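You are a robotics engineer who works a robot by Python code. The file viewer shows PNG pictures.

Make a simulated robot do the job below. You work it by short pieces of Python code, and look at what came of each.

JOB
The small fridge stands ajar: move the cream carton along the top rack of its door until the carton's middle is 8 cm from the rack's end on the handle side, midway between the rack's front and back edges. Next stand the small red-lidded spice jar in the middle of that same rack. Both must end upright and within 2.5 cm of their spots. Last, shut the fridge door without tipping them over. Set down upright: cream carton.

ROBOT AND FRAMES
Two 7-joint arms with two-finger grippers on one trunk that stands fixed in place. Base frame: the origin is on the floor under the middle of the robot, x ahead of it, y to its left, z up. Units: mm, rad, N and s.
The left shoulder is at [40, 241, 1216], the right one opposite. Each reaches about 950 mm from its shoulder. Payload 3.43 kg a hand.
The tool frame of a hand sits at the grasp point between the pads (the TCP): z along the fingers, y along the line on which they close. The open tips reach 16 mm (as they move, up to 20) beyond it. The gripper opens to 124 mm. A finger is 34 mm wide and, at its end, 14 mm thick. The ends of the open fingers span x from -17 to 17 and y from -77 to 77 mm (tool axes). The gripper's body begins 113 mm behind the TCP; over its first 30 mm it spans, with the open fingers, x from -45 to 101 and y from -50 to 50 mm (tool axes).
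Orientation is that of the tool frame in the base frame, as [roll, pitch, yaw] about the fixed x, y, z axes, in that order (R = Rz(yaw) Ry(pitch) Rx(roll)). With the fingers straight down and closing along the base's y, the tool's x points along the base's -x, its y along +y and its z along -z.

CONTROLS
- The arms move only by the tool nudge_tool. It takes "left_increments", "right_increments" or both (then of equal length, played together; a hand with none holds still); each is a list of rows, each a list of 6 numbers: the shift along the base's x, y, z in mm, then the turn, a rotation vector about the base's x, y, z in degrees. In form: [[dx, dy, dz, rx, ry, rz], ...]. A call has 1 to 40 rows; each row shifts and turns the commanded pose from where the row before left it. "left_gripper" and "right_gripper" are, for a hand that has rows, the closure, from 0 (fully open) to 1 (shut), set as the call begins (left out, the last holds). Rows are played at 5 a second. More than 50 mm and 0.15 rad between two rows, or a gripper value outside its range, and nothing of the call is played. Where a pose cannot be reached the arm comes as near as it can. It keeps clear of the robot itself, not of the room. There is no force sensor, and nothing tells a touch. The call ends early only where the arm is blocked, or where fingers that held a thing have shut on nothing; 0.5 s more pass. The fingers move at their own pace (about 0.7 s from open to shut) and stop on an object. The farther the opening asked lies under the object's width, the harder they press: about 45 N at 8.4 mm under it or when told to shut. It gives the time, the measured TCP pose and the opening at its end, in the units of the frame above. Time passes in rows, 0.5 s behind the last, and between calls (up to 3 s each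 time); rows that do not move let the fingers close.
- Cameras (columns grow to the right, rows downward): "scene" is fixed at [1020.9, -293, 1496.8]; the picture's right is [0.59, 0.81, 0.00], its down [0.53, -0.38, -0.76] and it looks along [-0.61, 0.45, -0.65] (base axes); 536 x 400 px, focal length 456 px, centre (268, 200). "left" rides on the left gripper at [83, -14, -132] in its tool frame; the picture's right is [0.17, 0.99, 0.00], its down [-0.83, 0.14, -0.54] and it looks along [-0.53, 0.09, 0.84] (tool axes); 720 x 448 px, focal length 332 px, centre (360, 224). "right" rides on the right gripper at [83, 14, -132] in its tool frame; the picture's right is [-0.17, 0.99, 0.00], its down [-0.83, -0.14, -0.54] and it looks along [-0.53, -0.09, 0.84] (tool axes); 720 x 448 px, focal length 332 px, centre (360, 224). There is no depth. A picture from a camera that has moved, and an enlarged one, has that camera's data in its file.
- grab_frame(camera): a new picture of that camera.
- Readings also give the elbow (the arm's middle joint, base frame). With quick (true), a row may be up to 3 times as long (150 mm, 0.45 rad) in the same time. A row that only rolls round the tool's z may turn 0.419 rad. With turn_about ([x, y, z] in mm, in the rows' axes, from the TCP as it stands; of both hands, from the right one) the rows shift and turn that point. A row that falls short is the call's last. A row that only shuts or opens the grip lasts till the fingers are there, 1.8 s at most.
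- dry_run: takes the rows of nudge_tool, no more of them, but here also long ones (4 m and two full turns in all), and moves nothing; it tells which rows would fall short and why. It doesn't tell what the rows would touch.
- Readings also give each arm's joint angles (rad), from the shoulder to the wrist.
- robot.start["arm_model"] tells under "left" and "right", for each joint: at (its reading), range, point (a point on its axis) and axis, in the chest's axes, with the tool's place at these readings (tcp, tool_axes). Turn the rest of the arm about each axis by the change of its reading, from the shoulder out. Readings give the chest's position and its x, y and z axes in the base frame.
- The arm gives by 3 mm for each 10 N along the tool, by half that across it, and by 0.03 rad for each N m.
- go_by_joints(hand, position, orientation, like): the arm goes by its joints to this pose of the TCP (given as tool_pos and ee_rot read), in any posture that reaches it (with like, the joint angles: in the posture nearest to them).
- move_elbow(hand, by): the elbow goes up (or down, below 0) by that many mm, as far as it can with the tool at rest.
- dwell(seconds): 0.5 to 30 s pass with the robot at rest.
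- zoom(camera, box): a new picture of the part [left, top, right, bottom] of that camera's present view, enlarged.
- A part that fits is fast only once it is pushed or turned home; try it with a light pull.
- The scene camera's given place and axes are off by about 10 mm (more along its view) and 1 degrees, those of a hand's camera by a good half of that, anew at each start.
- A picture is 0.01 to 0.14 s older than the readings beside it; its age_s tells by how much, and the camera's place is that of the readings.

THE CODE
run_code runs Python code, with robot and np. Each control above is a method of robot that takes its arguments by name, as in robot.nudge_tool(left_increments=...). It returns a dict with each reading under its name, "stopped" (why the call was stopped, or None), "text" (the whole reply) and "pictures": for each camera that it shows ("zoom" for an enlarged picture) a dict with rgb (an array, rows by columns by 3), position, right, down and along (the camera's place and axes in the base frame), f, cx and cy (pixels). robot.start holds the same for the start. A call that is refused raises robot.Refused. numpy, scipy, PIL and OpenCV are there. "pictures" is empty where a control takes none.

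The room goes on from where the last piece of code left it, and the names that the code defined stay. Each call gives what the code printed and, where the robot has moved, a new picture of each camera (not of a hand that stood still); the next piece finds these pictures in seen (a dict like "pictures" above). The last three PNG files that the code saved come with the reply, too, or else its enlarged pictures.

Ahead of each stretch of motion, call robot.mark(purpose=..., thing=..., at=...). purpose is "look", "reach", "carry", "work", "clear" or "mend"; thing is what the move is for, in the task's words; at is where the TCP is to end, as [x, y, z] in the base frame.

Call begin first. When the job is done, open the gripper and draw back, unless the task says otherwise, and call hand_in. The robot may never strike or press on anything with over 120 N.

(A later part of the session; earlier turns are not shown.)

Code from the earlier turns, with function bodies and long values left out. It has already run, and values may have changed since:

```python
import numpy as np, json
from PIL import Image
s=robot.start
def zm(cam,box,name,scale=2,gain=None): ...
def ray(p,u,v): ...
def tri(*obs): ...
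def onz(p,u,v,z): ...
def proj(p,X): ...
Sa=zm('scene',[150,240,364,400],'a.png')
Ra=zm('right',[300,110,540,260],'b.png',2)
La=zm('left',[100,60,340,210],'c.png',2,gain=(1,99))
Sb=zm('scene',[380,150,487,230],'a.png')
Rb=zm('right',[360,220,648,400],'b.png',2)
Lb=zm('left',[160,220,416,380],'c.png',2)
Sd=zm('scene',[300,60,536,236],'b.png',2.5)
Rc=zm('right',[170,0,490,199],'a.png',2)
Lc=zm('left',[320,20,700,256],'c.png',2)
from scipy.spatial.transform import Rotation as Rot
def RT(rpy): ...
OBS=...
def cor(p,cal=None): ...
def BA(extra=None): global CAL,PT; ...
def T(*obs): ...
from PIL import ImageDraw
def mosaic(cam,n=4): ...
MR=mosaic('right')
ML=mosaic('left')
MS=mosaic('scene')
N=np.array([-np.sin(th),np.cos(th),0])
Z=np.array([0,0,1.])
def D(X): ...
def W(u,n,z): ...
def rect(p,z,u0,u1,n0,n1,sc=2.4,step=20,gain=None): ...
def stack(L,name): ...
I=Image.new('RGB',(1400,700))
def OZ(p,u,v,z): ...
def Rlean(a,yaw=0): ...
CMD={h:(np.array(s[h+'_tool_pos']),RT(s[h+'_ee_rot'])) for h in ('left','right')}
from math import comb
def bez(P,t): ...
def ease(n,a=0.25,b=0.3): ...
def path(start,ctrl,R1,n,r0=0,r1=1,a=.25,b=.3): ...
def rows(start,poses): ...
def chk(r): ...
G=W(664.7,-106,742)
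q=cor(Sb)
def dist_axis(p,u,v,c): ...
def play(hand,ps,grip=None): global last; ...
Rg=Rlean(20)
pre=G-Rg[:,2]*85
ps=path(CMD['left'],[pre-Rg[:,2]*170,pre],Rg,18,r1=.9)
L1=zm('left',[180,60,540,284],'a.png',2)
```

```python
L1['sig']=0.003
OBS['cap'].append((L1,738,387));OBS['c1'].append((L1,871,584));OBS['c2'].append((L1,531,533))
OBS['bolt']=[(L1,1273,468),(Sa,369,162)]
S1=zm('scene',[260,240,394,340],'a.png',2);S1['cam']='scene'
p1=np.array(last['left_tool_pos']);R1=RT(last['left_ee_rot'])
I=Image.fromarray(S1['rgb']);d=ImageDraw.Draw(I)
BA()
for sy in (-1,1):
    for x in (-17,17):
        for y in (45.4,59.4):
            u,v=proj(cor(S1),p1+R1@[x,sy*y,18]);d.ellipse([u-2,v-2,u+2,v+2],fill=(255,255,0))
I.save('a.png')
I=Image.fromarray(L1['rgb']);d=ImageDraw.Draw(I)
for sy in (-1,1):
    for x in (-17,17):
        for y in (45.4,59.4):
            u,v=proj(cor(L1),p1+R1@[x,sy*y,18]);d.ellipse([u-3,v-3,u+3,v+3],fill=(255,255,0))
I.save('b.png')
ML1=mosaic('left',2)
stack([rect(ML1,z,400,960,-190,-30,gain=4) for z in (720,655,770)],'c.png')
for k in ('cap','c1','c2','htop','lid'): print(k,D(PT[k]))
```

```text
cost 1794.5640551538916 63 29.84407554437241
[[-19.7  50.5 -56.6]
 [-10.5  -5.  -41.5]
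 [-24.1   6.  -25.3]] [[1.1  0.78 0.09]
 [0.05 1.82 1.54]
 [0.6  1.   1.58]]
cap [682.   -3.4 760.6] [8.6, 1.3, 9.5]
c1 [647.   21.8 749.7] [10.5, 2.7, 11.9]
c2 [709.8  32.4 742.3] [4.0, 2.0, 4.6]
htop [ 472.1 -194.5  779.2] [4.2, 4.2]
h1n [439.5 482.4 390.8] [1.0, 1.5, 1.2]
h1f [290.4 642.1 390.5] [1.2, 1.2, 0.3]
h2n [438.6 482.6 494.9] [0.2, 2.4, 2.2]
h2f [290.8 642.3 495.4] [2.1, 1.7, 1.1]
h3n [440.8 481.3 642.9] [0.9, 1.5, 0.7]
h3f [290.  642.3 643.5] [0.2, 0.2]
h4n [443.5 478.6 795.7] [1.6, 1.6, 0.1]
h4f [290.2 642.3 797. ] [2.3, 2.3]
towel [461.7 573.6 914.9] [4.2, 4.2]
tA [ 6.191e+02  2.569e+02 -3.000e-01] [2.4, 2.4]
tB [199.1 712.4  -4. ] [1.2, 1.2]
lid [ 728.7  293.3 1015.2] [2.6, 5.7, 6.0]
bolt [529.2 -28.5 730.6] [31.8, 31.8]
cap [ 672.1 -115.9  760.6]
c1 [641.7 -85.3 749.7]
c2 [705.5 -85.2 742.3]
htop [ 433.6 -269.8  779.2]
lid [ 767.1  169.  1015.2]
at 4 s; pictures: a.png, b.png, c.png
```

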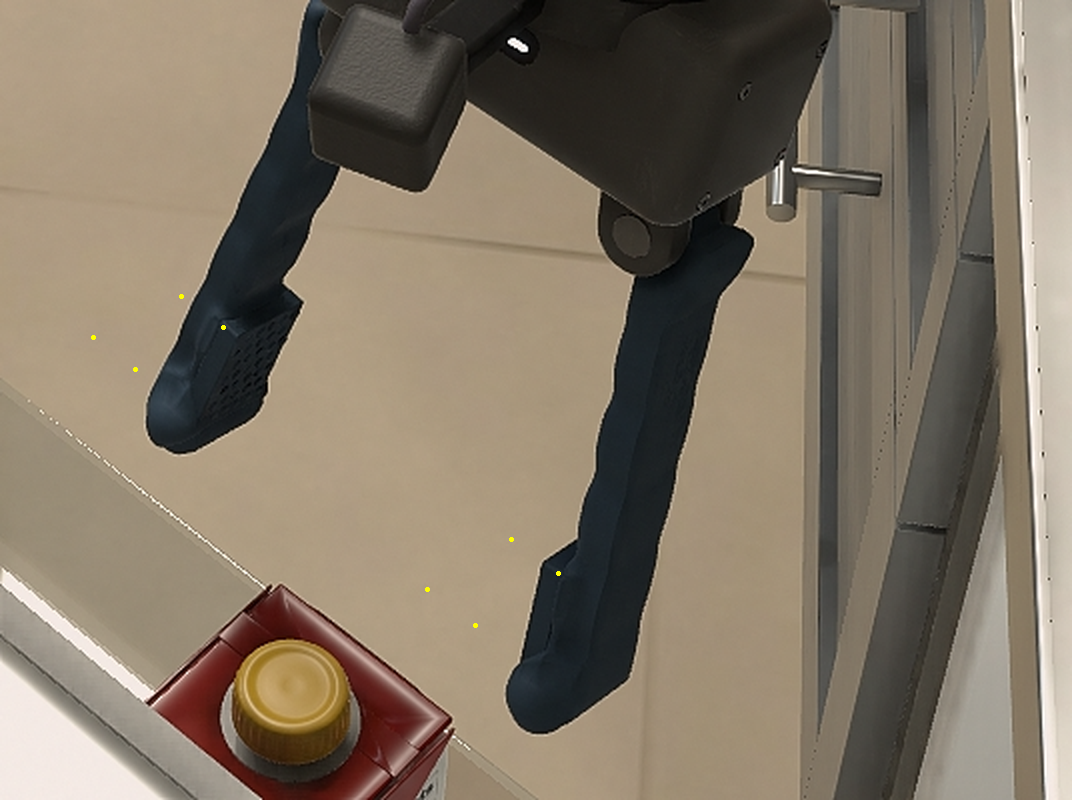

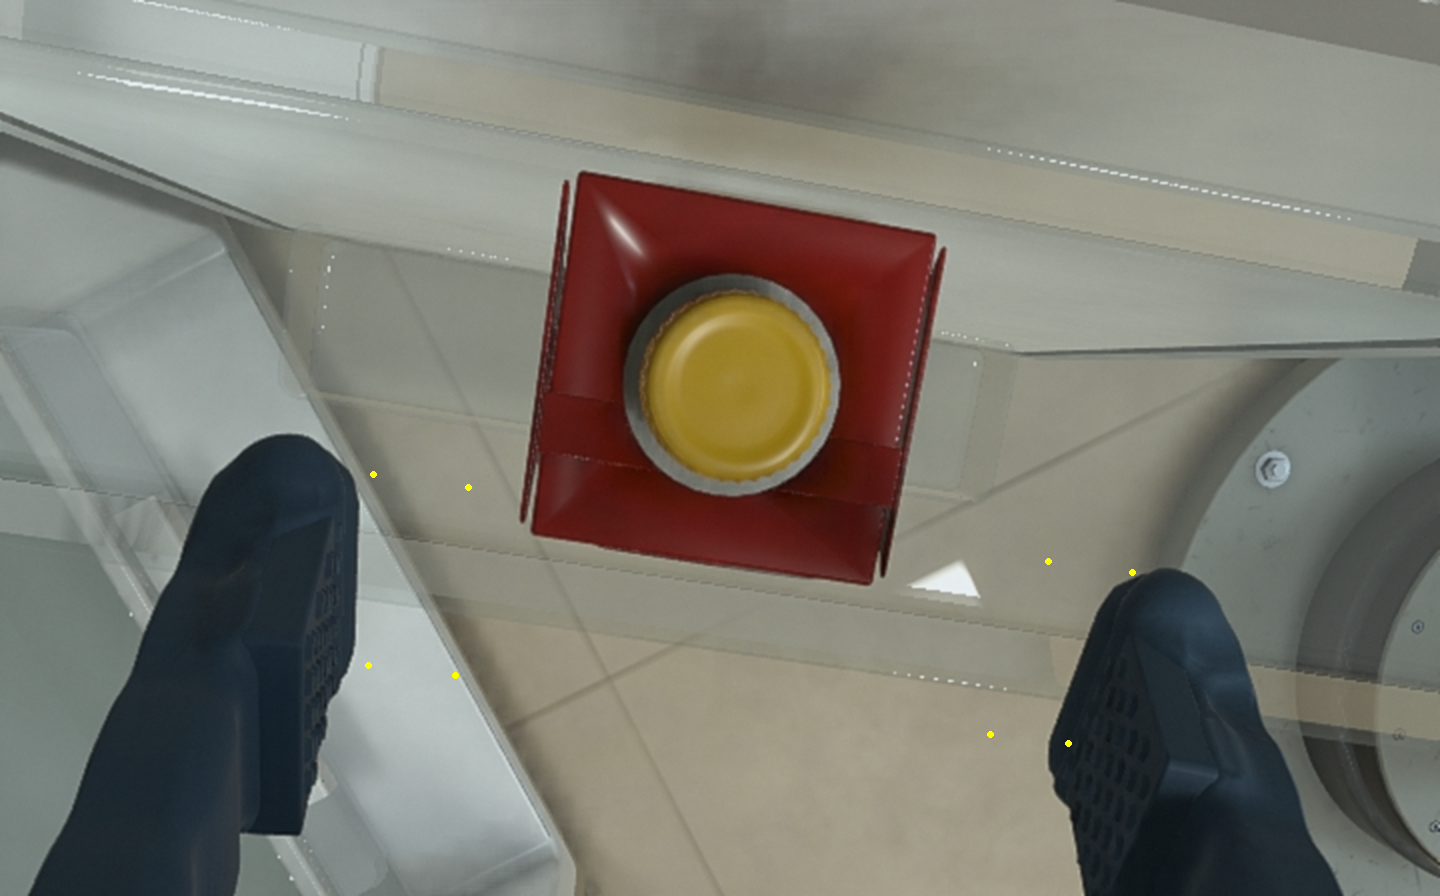

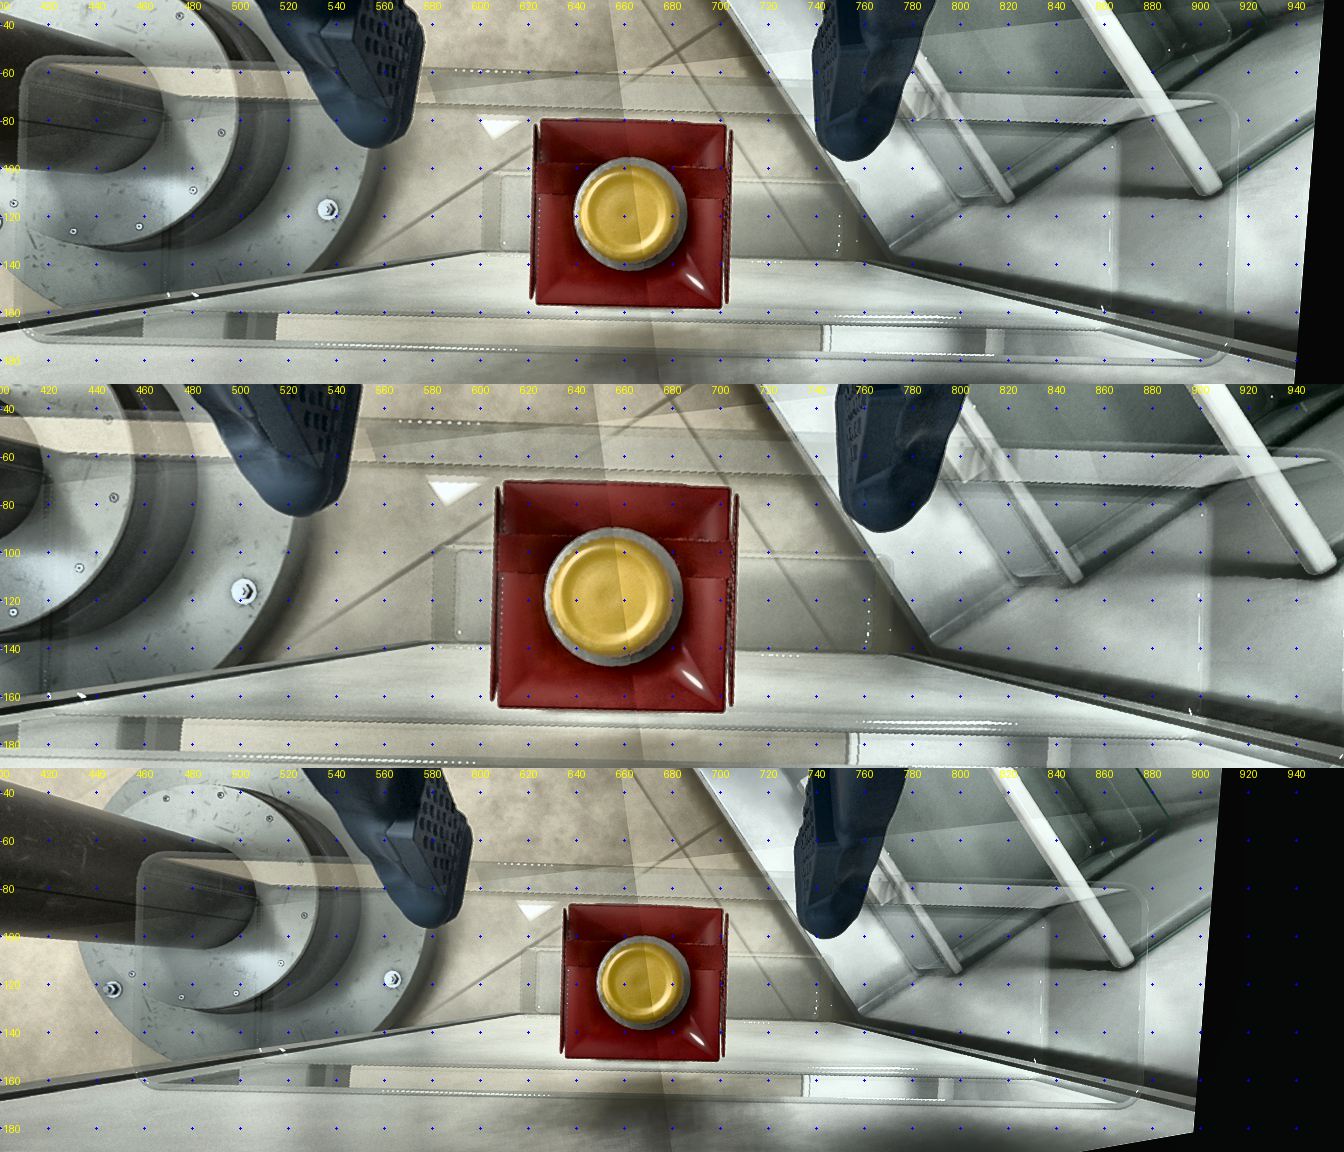

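```python
CAL=np.zeros((3,6))
OBS['bolt']=[(L1,1273,468),(Rc,881,29)]
OBS['tA'].append((L1,610,678))
BA()
def tips(p,name,op,r=3):
    I=Image.fromarray(p['rgb']);d=ImageDraw.Draw(I)
    for sy in (-1,1):
        for x in (-17,17):
            for y in (op/2,op/2+14):
                u,v=proj(cor(p),p1+R1@[x,sy*y,18]);d.ellipse([u-r,v-r,u+r,v+r],fill=(255,255,0))
    I.save(name)
tips(S1,'a.png',90.8);tips(L1,'b.png',90.8)
stack([rect(ML1,z,400,960,-190,-30,gain=4) for z in (720,655,770)],'c.png')
for k in ('cap','c1','c2','htop','lid'): print(k,D(PT[k]))
```

```text
cost 22.08494173681334 65 2.084680202214938
[[ -8.4   0.2 -14.6]
 [ -2.5  -2.7   2.1]
 [  4.    6.2  -8.3]] [[-1.11 -0.21  1.07]
 [ 0.51  0.46 -0.26]
 [-0.36 -0.49 -0.1 ]]
cap [675.7   1.4 785.3] [0.3, 0.5, 0.7]
c1 [645.7  22.2 771.5] [0.6, 0.1, 0.5]
c2 [697.9  30.9 771.6] [0.7, 0.5, 0.8]
htop [ 473.7 -182.3  816. ] [0.5, 0.5]
h1n [444.  445.6 410.2] [0.4, 1.0, 0.7]
h1f [304.7 588.4 410. ] [0.4, 0.3, 0.4]
h2n [443.6 445.2 514.3] [0.6, 0.3, 0.8]
h2f [304.4 588.5 514.5] [0.8, 0.2, 0.7]
h3n [443.7 445.7 658.5] [0.5, 0.2, 0.3]
h3f [304.6 588.7 658.9] [0.3, 0.3]
h4n [443.9 445.3 804.8] [0.5, 0.6, 1.0]
h4f [304.5 588.6 805.2] [0.4, 0.4]
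towel [459.3 535.9 910.7] [0.5, 0.5]
tA [6.358e+02 2.266e+02 5.000e-01] [0.6, 1.8, 1.6]
tB [217.4 654.3   0. ] [0.3, 0.3]
lid [ 706.   289.7 1012.3] [0.5, 0.3, 0.3]
bolt [237.6 -73.6  51.2] [1.0, 1.0]
cap [ 666.6 -110.2  785.3]
c1 [640.5 -84.6 771.5]
c2 [693.4 -84.7 771.6]
htop [ 437.1 -258.   816. ]
lid [ 744.2  169.2 1012.3]
at 4 s; pictures: a.png, b.png, c.png
```

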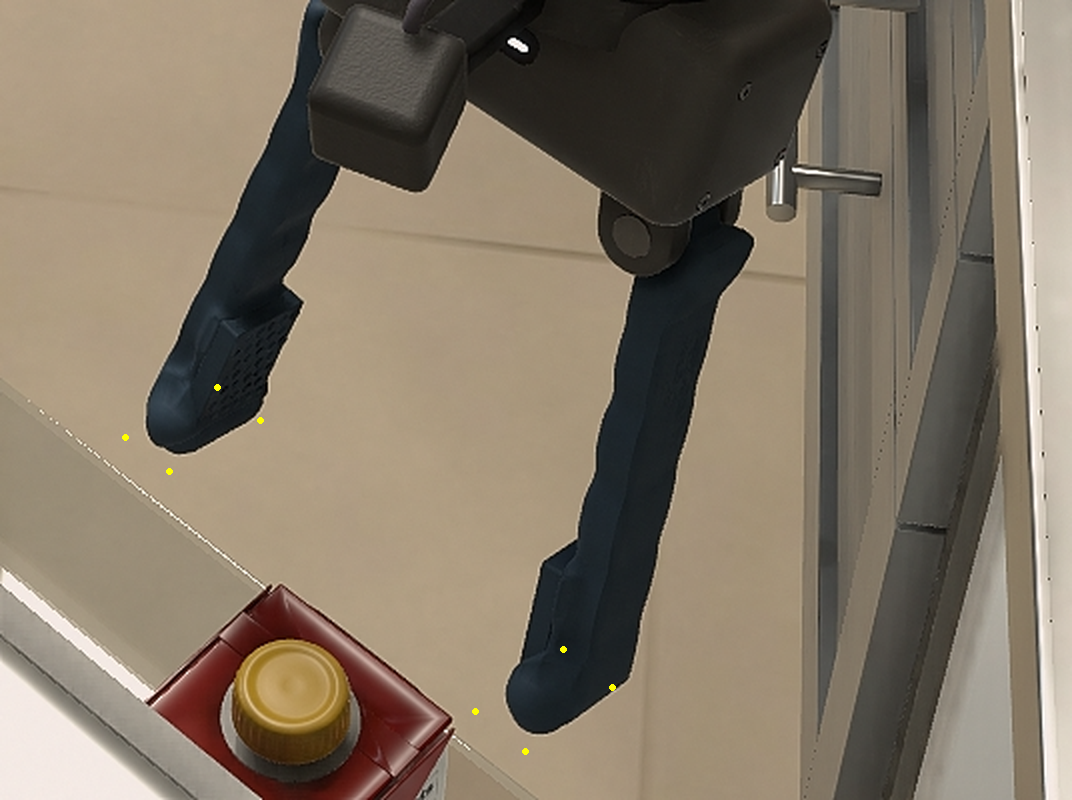

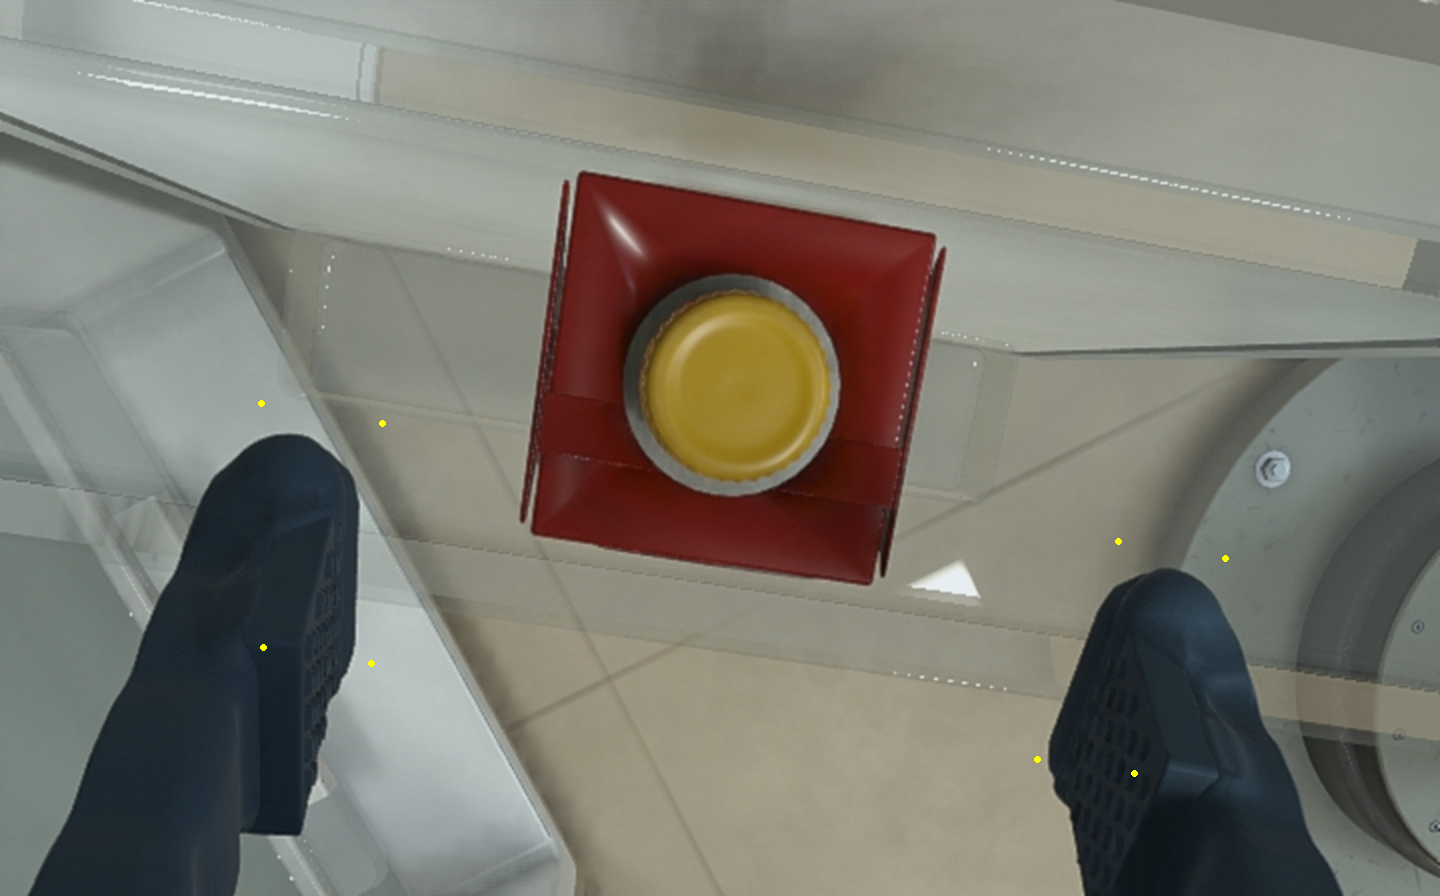

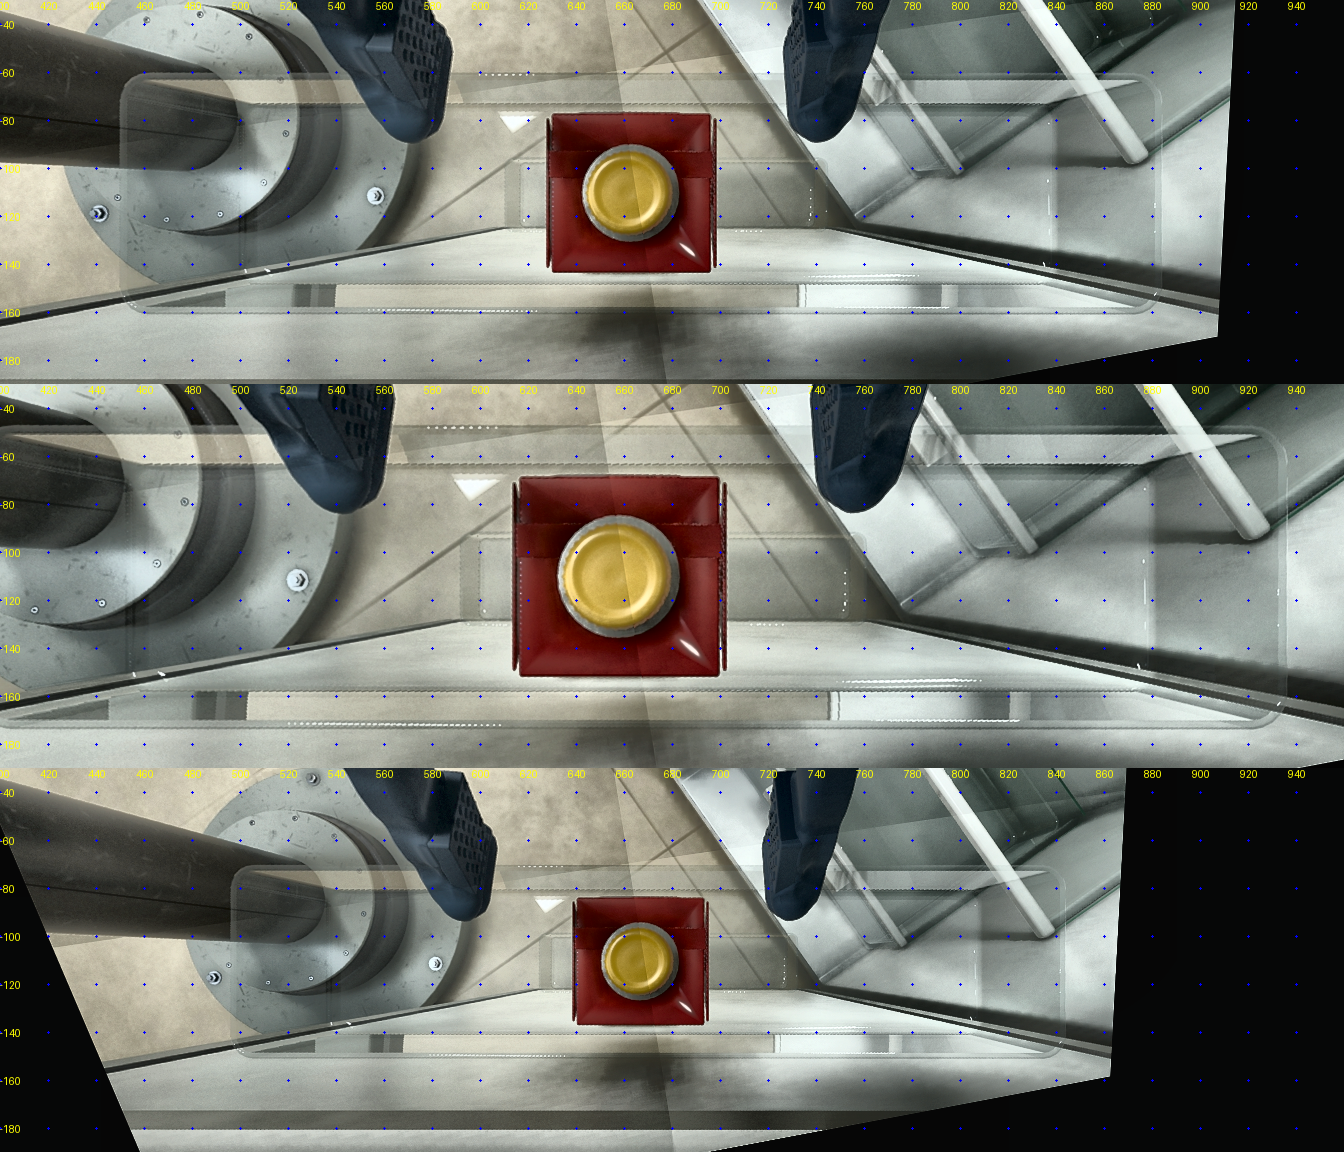

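```python
G=W(666.3,-109.5,742)
robot.mark(purpose='reach',thing='cream carton',at=G.round(1).tolist())
play('left',path(CMD['left'],[G],Rg,6))
play('left',[CMD['left']],1-47.5/124)
S2=zm('scene',[240,280,374,380],'a.png',2);S2['cam']='scene'
```

```text
(6, np.float64(19.4), np.float64(0.0))
stopped None pos [676.6   2.  740.7] door frame [ 667.7 -109.7  740.7] err [ 1.4  0.  -1.3] [-0.16  0.28 -0.4 ] open 90.8 [1.096, 0.037, -1.208, 0.595, -2.201, 1.358, -1.356] [373.8, 224.8, 1059.0]
(1, np.float64(0.0), np.float64(0.0))
stopped None pos [676.5   1.7 740.7] door frame [ 667.5 -110.   740.7] err [ 1.3 -0.3 -1.3] [-0.01  0.09 -0.2 ] open 55.1 [1.094, 0.038, -1.208, 0.6, -2.203, 1.356, -1.351] [372.4, 225.5, 1056.6]
at 7 s; pictures: scene, left, a.png
```

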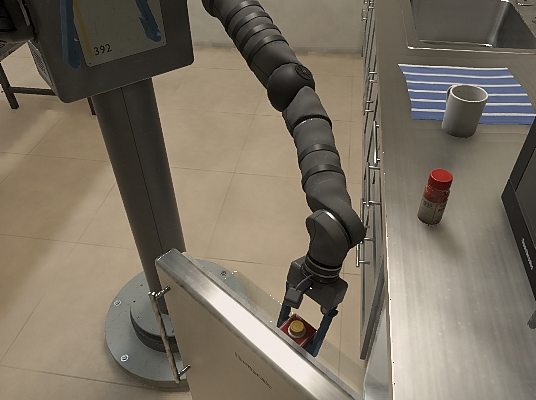

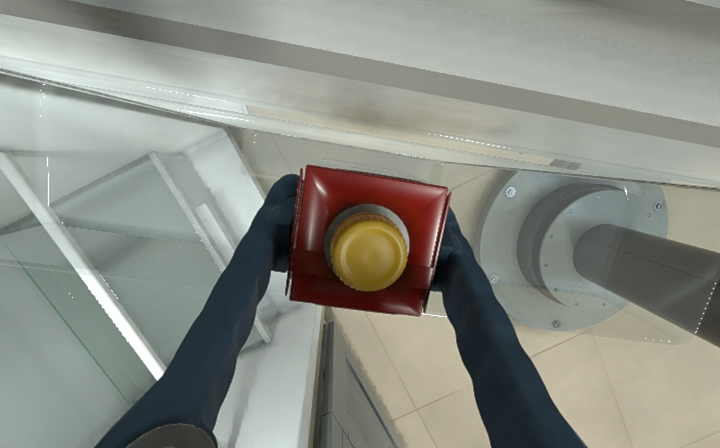

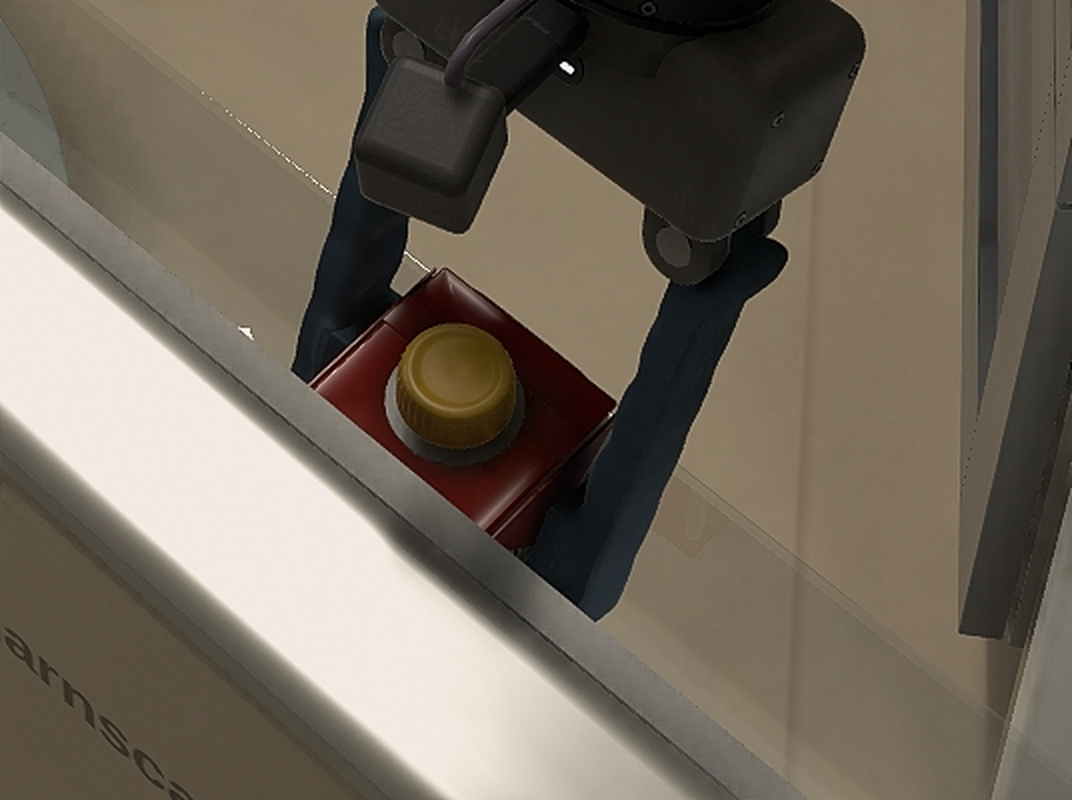

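```python
G2=W(530.5,-109.7,740.8)
robot.mark(purpose='carry',thing='cream carton',at=G2.round(1).tolist())
play('left',path(CMD['left'],[G+34*Z,G2+34*Z,G2],Rg,13,a=.25,b=.45))
S3=zm('scene',[180,240,341,360],'a.png',2);S3['cam']='scene'
L3=robot.grab_frame(camera='left')['pictures']['left'];L3['cam']='left'
stack([rect(L3,z,400,760,-190,-30,sc=3) for z in (720,771.5)],'b.png')
```

```text
(13, np.float64(18.4), np.float64(0.0))
stopped None pos [541.5 -19.6 742. ] door frame [ 530.8 -108.7  742. ] err [0.2 1.  1.2] [-0.01  0.09 -0.2 ] open 55.1 [0.93, 0.323, -1.295, 1.403, -2.429, 1.41, -0.831] [329.5, 330.3, 1007.1]
at 10 s; pictures: scene, left, a.png, b.png
```

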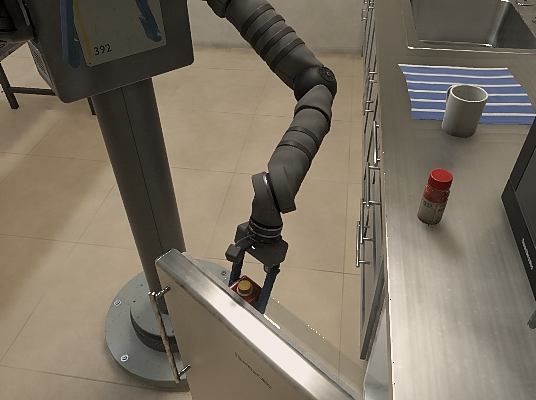

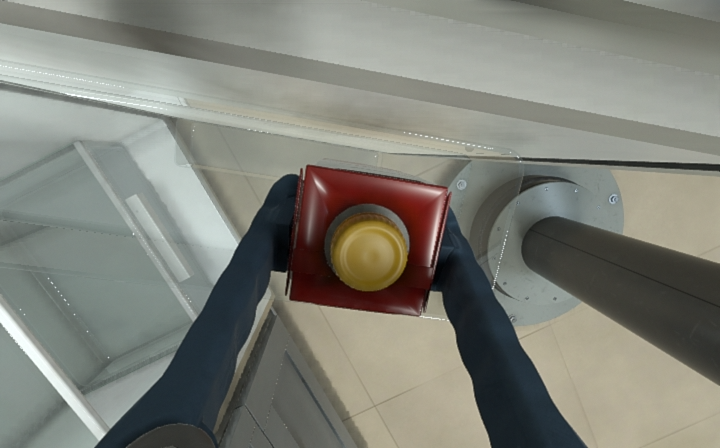

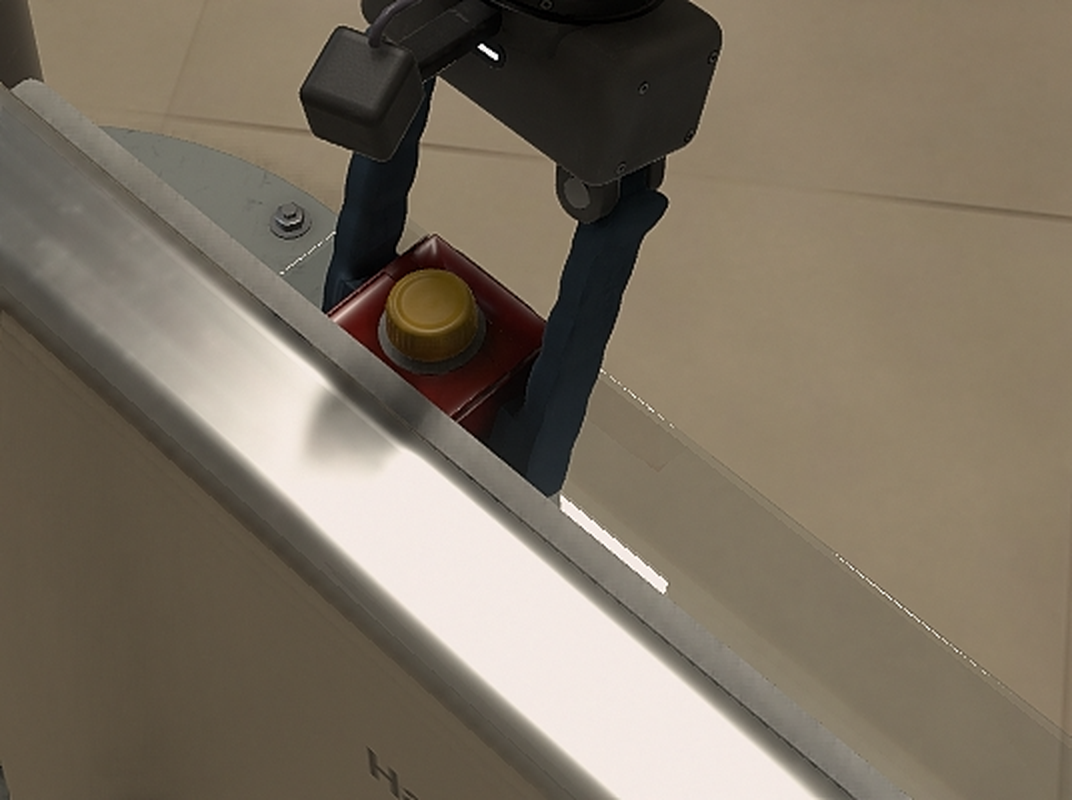

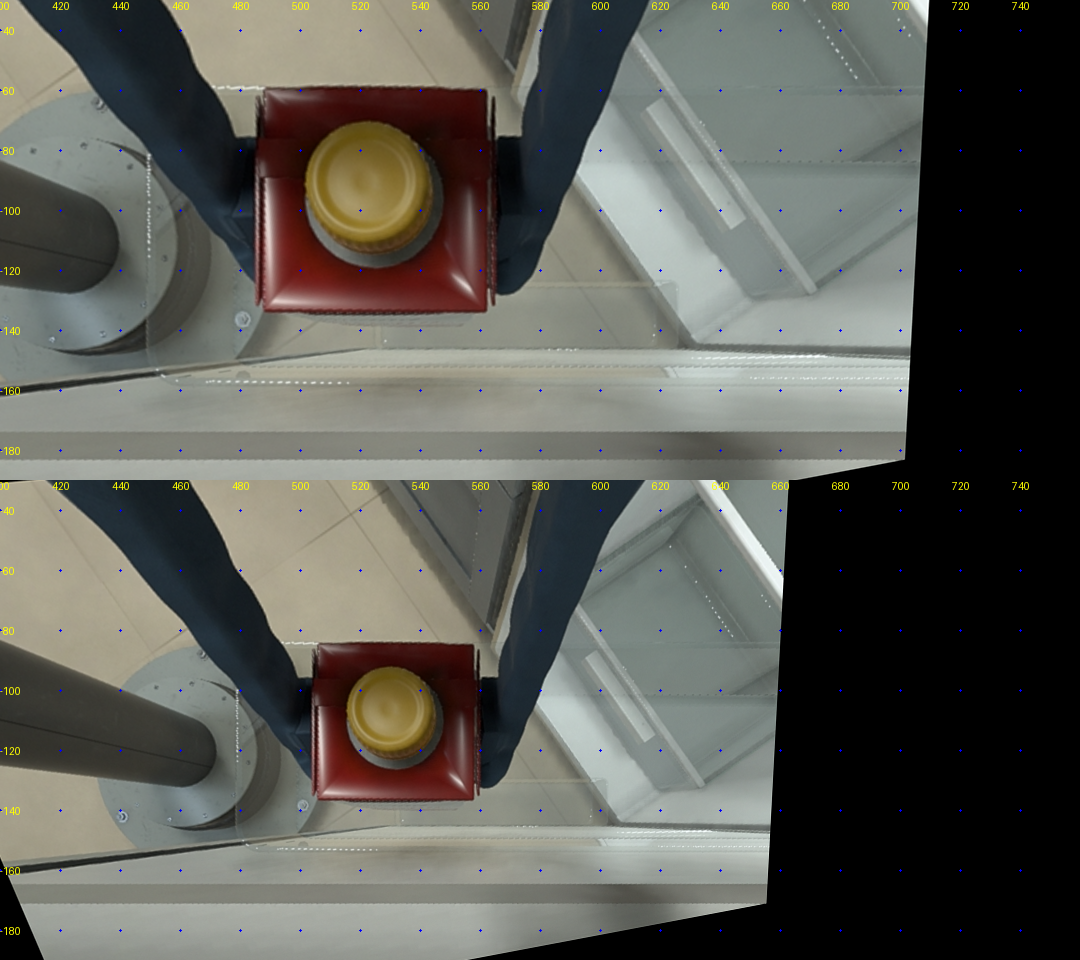

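```python
for z in (650,655,660): print(z,D(OZ(Ra,581,569,z)),D(OZ(Ra,706,545,z)),D(OZ(La,833,753,z)))
NC=np.array([0.716,0.698,0]);NC/=np.linalg.norm(NC)
for z in (905,910): print(z,[round(OZ(*a,z)@NC,1) for a in ((Lb,1440,172),(Lb,240,678),(Lc,1440,420),(Rb,128,775),(Rb,1345,0),(Sd,492,990),(Sd,448,50))],OZ(Lb,1056,518,z)-PT['lid'],OZ(Sb,500,757,z)-PT['lid'])
Rj=Rlean(25,30);Rp=Rlean(25)
J=np.array([706,289.7,976.]);preJ=J-80*Rj[:,2]
st=(G2-1.5*Z,Rg)
psJ=path(st,[st[0]-300*Rg[:,2],preJ-60*Rj[:,2]+90*Z,preJ],Rj,19,r0=.22,r1=.9)
for p,R in psJ: print(np.round(p),D(p),round(p@NC))
PJ=W(667,-110,722)
print(robot.dry_run(left_increments=rows(CMD['left'],[st]+psJ+[(J,Rj),(J+50*Z,Rj),(W(667,-50,1000),Rp),(W(667,-110,830),Rp),(PJ,Rp),(PJ-6*Z,Rp)]))['text'])
```

```text
650 [ 642.9 -135.9  650. ] [643.6 -84.  650. ] [643.2 -85.3 650. ]
655 [ 640.  -135.8  655. ] [640.7 -84.3 655. ] [640.7 -83.6 655. ]
660 [ 637.  -135.7  660. ] [637.8 -84.5 660. ] [638.  -81.9 660. ]
905 [np.float64(632.7), np.float64(633.9), np.float64(630.8), np.float64(635.6), np.float64(633.1), np.float64(630.6), np.float64(628.7)] [ -11.04880014   -3.45614987 -107.31585303] [  11.45119986   -8.85614987 -107.31585303]
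910 [np.float64(628.9), np.float64(630.1), np.float64(627.0), np.float64(630.0), np.float64(627.4), np.float64(629.6), np.float64(627.8)] [ -16.24880014   -4.65614987 -102.31585303] [  14.05119986  -13.75614987 -102.31585303]
[541. -19. 744.] [ 530.5 -108.2  743.5] 374
[541. -14. 756.] [ 530.7 -103.4  756.1] 377
[540.  -6. 777.] [531.6 -95.  776.9] 382
[540.   7. 806.] [533.9 -82.5 805.6] 392
[542.  25. 842.] [538.8 -64.9 841.7] 406
[546.  46. 879.] [546.1 -44.9 878.7] 423
[552.  69. 914.] [555.5 -23.3 914.3] 443
[559.  93. 948.] [ 5.670e+02 -4.000e-01  9.484e+02] 466
[569. 119. 981.] [580.5  23.8 980.8] 490
[ 580.  147. 1011.] [ 596.    49.2 1011.3] 518
[ 593.  176. 1040.] [ 613.6   76.  1039.5] 547
[ 608.  207. 1065.] [ 633.4  104.  1064.8] 580
[ 625.  240. 1086.] [ 655.9  133.4 1085.9] 615
[ 645.  273. 1099.] [ 681.   163.  1099.2] 652
[ 664.  300. 1098.] [ 704.2  186.8 1097.8] 685
[ 677.  314. 1081.] [ 719.5  198.4 1080.9] 704
[ 682.  317. 1063.] [ 725.1  199.9 1063.2] 710
[ 684.  316. 1052.] [ 726.9  199.  1052.2] 711
[ 684.  316. 1049.] [ 727.2  198.5 1048.5] 711
every row is in reach
at 10 s; pictures: scene
```

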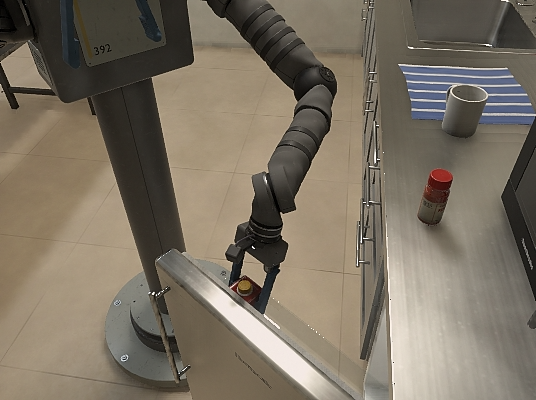

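```python
robot.mark(purpose='clear',thing='cream carton',at=st[0].round(1).tolist())
play('left',[st],0.29)
assert last['left_opening']>80
robot.mark(purpose='reach',thing='spice jar',at=J.round(1).tolist())
play('left',psJ)
L4=zm('left',[180,60,540,284],'a.png',2);L4['cam']='left'
print(proj(cor(L4),PT['lid']))
R4=zm('right',[300,110,540,260],'b.png',1.5);R4['cam']='right'
```

```text
(1, np.float64(1.5), np.float64(0.0))
stopped None pos [542.4 -20.5 740.3] door frame [ 531.6 -109.7  740.3] err [1.1 0.1 1. ] [-0.01  0.09 -0.2 ] open 88.3 [0.929, 0.321, -1.295, 1.398, -2.431, 1.407, -0.831] [329.5, 330.3, 1007.1]
(19, np.float64(42.7), np.float64(3.2))
stopped None pos [ 684.8  315.6 1048.3] door frame [ 727.5  198.2 1048.3] err [ 0.3 -0.2 -0.2] [-0.14 -0.07  0.12] open 88.3 [1.384, 0.81, -1.073, 1.262, -2.162, 1.784, -1.03] [311.0, 485.8, 1178.4]
[763.31666532 415.02482264]
at 15 s; pictures: scene, left, a.png, b.png
```

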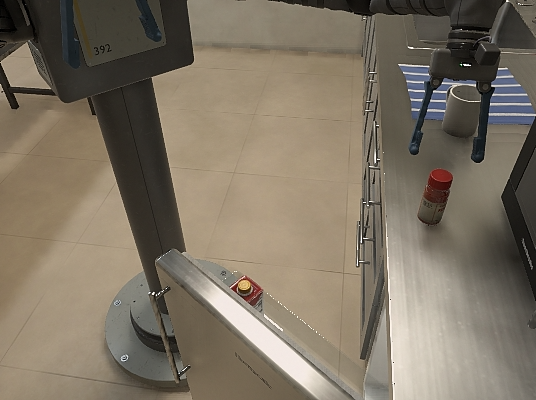

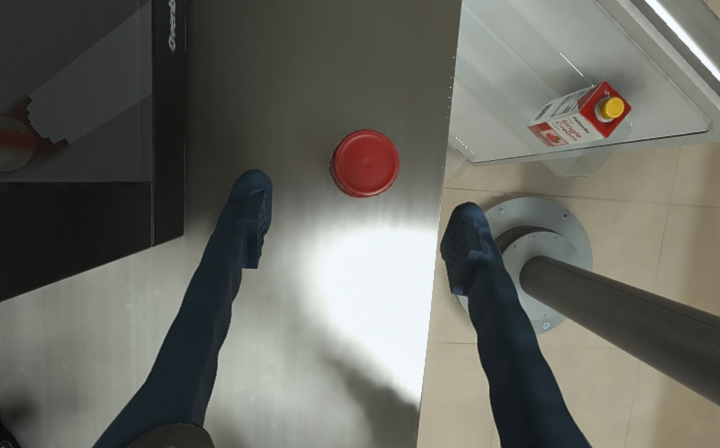

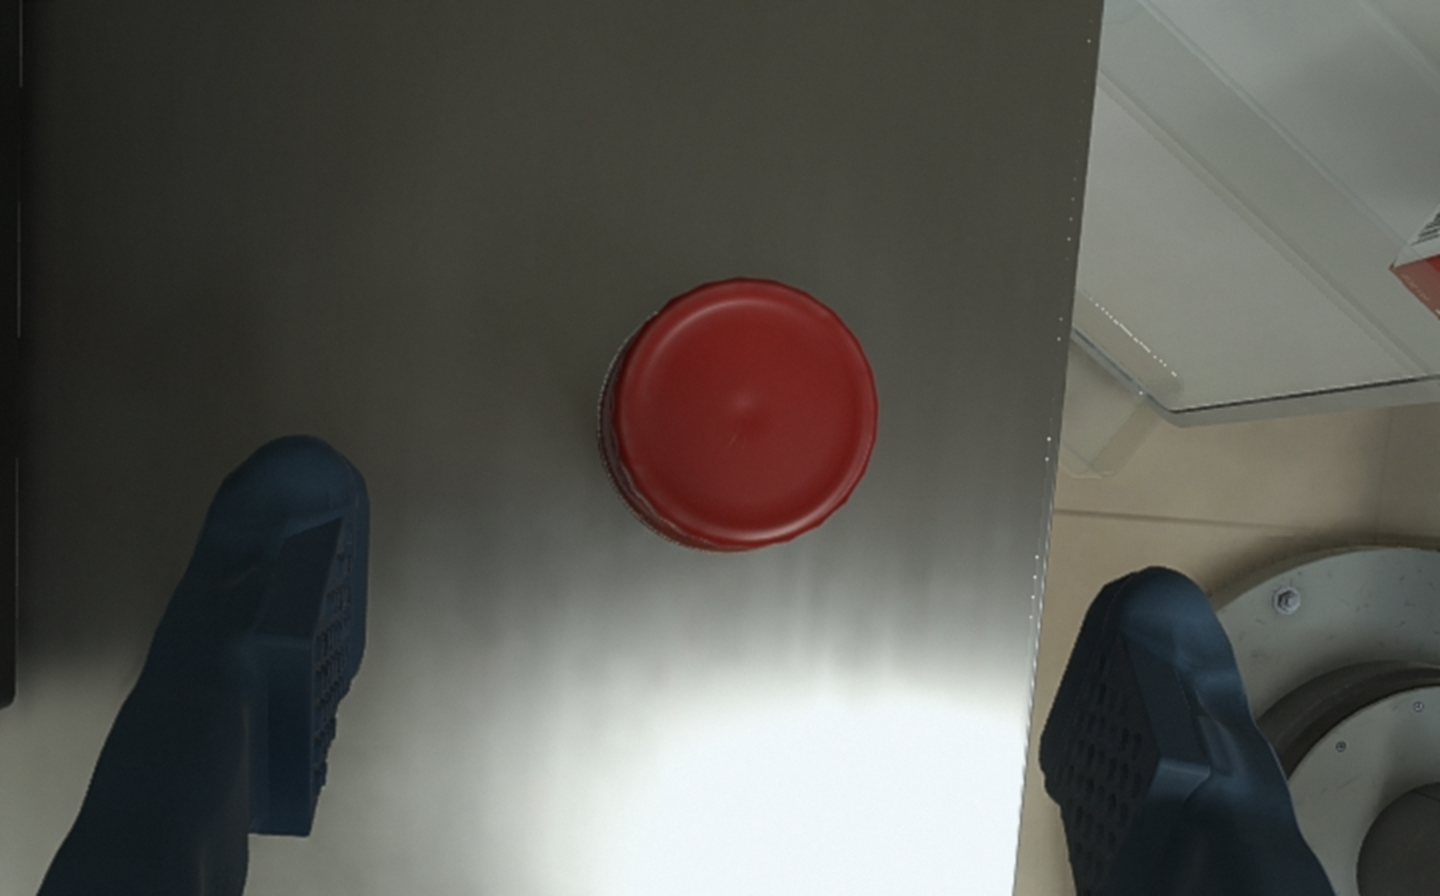

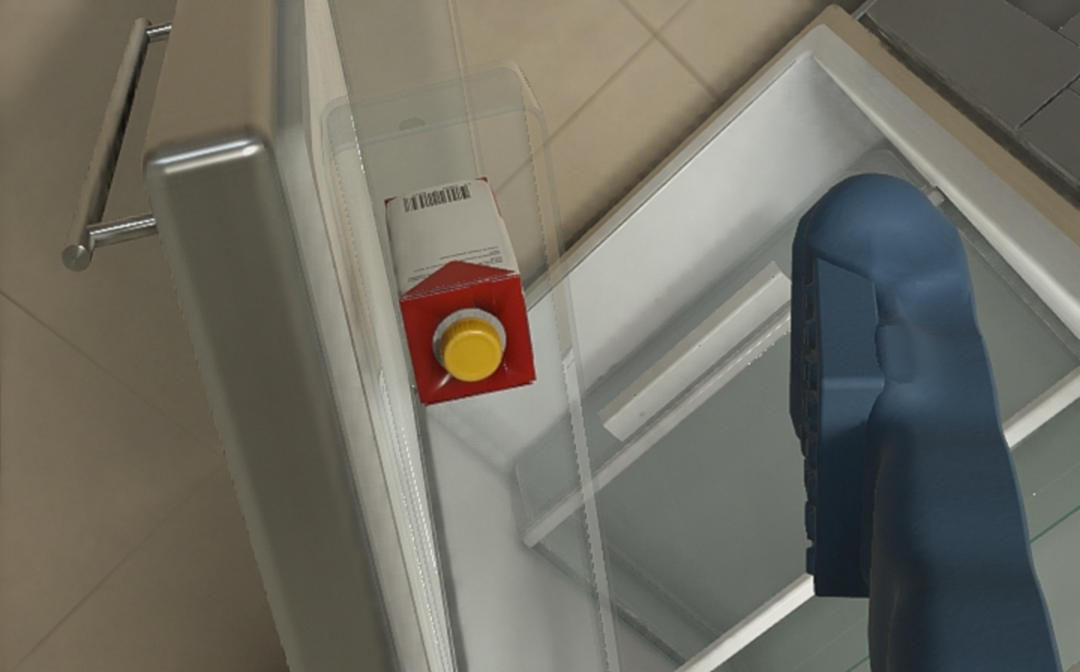

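```python
L4['sig']=0.003
OBS['lid'].append((L4,747,411));OBS['bolt'].append((L4,1287,599))
BA()
print(OZ(L4,747,411,PT['lid'][2]))
L5=zm('left',[500,60,660,160],'a.png',2);L5['cam']='left';L5['sig']=0.003
S5=zm('scene',[200,250,307,330],'b.png',2);S5['cam']='scene'
```

```text
cost 23.370938337921558 69 2.178203473088606
[[ -9.5   1.2 -15.1]
 [ -1.7  -2.8   2.1]
 [  4.1   5.2  -8.7]] [[-1.04 -0.13  1.21]
 [ 0.51  0.44 -0.18]
 [-0.35 -0.52  0.02]]
cap [675.    1.1 784.6] [0.2, 0.5, 0.6]
c1 [645.   22.1 770.9] [0.5, 0.2, 0.4]
c2 [697.4  30.7 770.8] [0.8, 0.6, 0.9]
htop [ 472.5 -182.3  815.4] [0.5, 0.5]
h1n [444.2 446.6 409.4] [0.3, 1.1, 0.8]
h1f [305.  589.8 409.3] [0.5, 0.3, 0.5]
h2n [443.7 446.1 513.5] [0.6, 0.3, 0.7]
h2f [304.7 589.9 513.7] [0.8, 0.2, 0.7]
h3n [444.  446.7 657.8] [0.5, 0.2, 0.3]
h3f [304.9 590.2 658.1] [0.4, 0.4]
h4n [444.2 446.3 804.2] [0.5, 0.7, 1.1]
h4f [304.8 590.1 804.5] [0.3, 0.3]
towel [459.9 537.2 910. ] [0.5, 0.5]
tA [6.354e+02 2.270e+02 4.000e-01] [0.4, 1.9, 2.0]
tB [217.6 655.5   0. ] [0.2, 0.2]
lid [ 707.2  290.2 1011.3] [0.5, 0.3, 0.3, 0.5]
bolt [236.3 -72.6  48.2] [2.3, 1.1, 1.2]
[ 707.5  290.4 1011.3]
at 15 s; pictures: a.png, b.png
```

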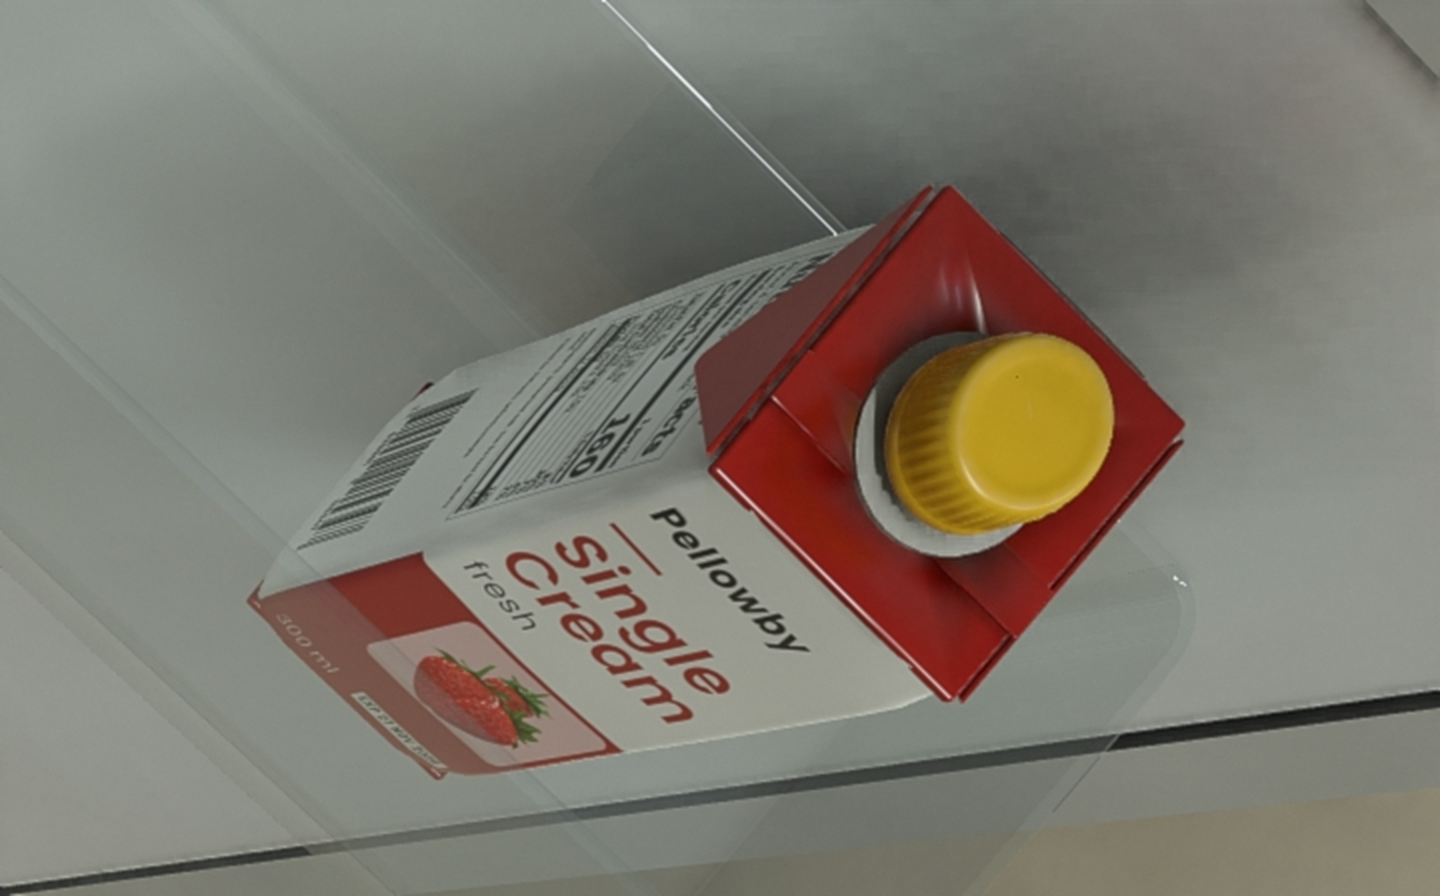

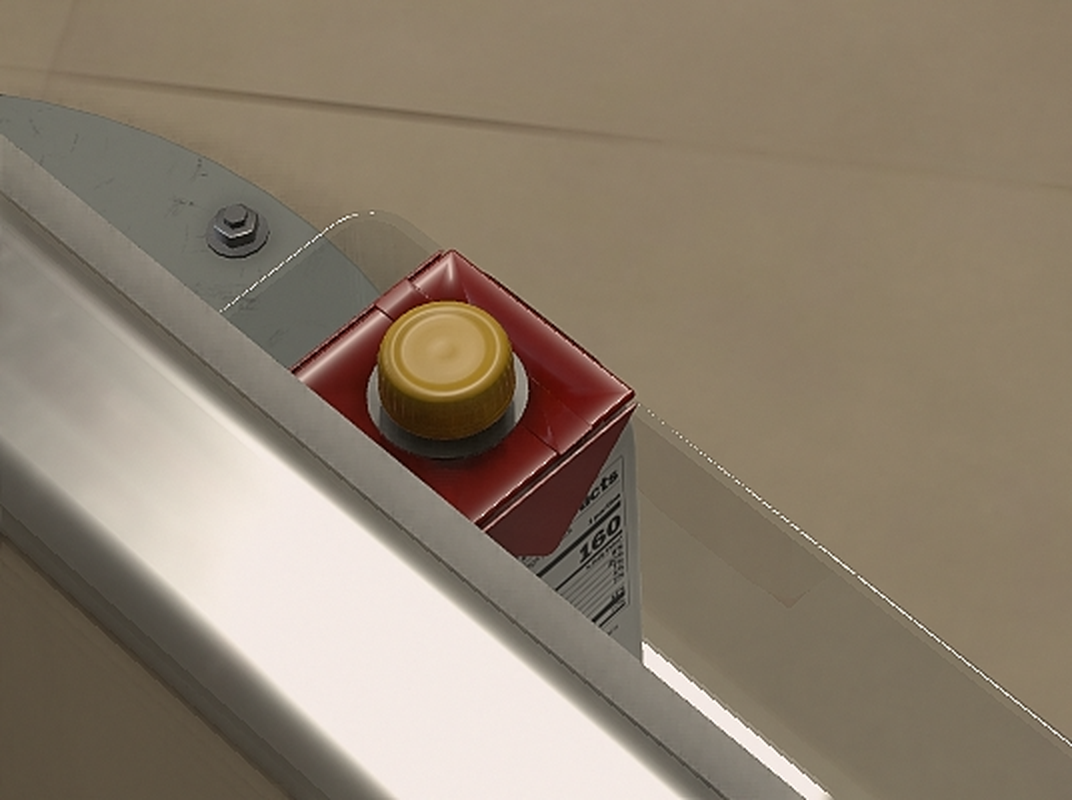

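```python
for nm,o in dict(cap=[(L5,1037,422),(S5,447,349),(R4,472,355)],topc=[(L5,950,701),(S5,451,250),(R4,520,275)],botc=[(L5,438,779),(R4,487,178)],top2=[(L5,710,467),(S5,634,392)]).items():
    x,e=T(*o);print(nm,D(x),e)
c=T((L5,710,467),(S5,634,392))[0];print(dist_axis(L5,248,600,c))
c=T((L5,950,701),(S5,451,250))[0];print(dist_axis(L5,438,779,c))
J=np.array([707,290.4,976.])
robot.mark(purpose='reach',thing='spice jar',at=J.round(1).tolist())
play('left',path(CMD['left'],[J],Rj,6))
play('left',[CMD['left']],1-36.5/124)
Jm=np.array(last['left_tool_pos']);RJm=RT(last['left_ee_rot'])
S6=zm('scene',[380,150,487,230],'a.png',2);S6['cam']='scene'
```

```text
cap [ 531.7 -111.3  785.1] [0.6, 0.7, 0.5]
topc [505.7 -84.8 770.2] [0.9, 1.1, 0.5]
botc [507.  -85.  649.6] [0.4, 0.4]
top2 [557.9 -85.  769.6] [1.0, 1.0]
(np.float64(-0.3), np.float64(649.4))
(np.float64(-1.2), np.float64(647.7))
(6, np.float64(18.0), np.float64(0.0))
stopped None pos [708.3 291.4 975.7] door frame [746.7 170.5 975.7] err [ 1.3  1.  -0.3] [-0.14 -0.07  0.12] open 88.3 [1.265, 0.717, -1.049, 1.182, -2.194, 1.656, -1.009] [325.6, 462.6, 1142.4]
(1, np.float64(0.0), np.float64(0.0))
stopped None pos [708.1 291.5 975.4] door frame [746.5 170.6 975.4] err [ 1.1  1.1 -0.6] [-0.14 -0.07  0.12] open 42.8 [1.265, 0.719, -1.049, 1.182, -2.194, 1.655, -1.007] [325.6, 462.6, 1142.4]
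at 18 s; pictures: scene, left, a.png
```

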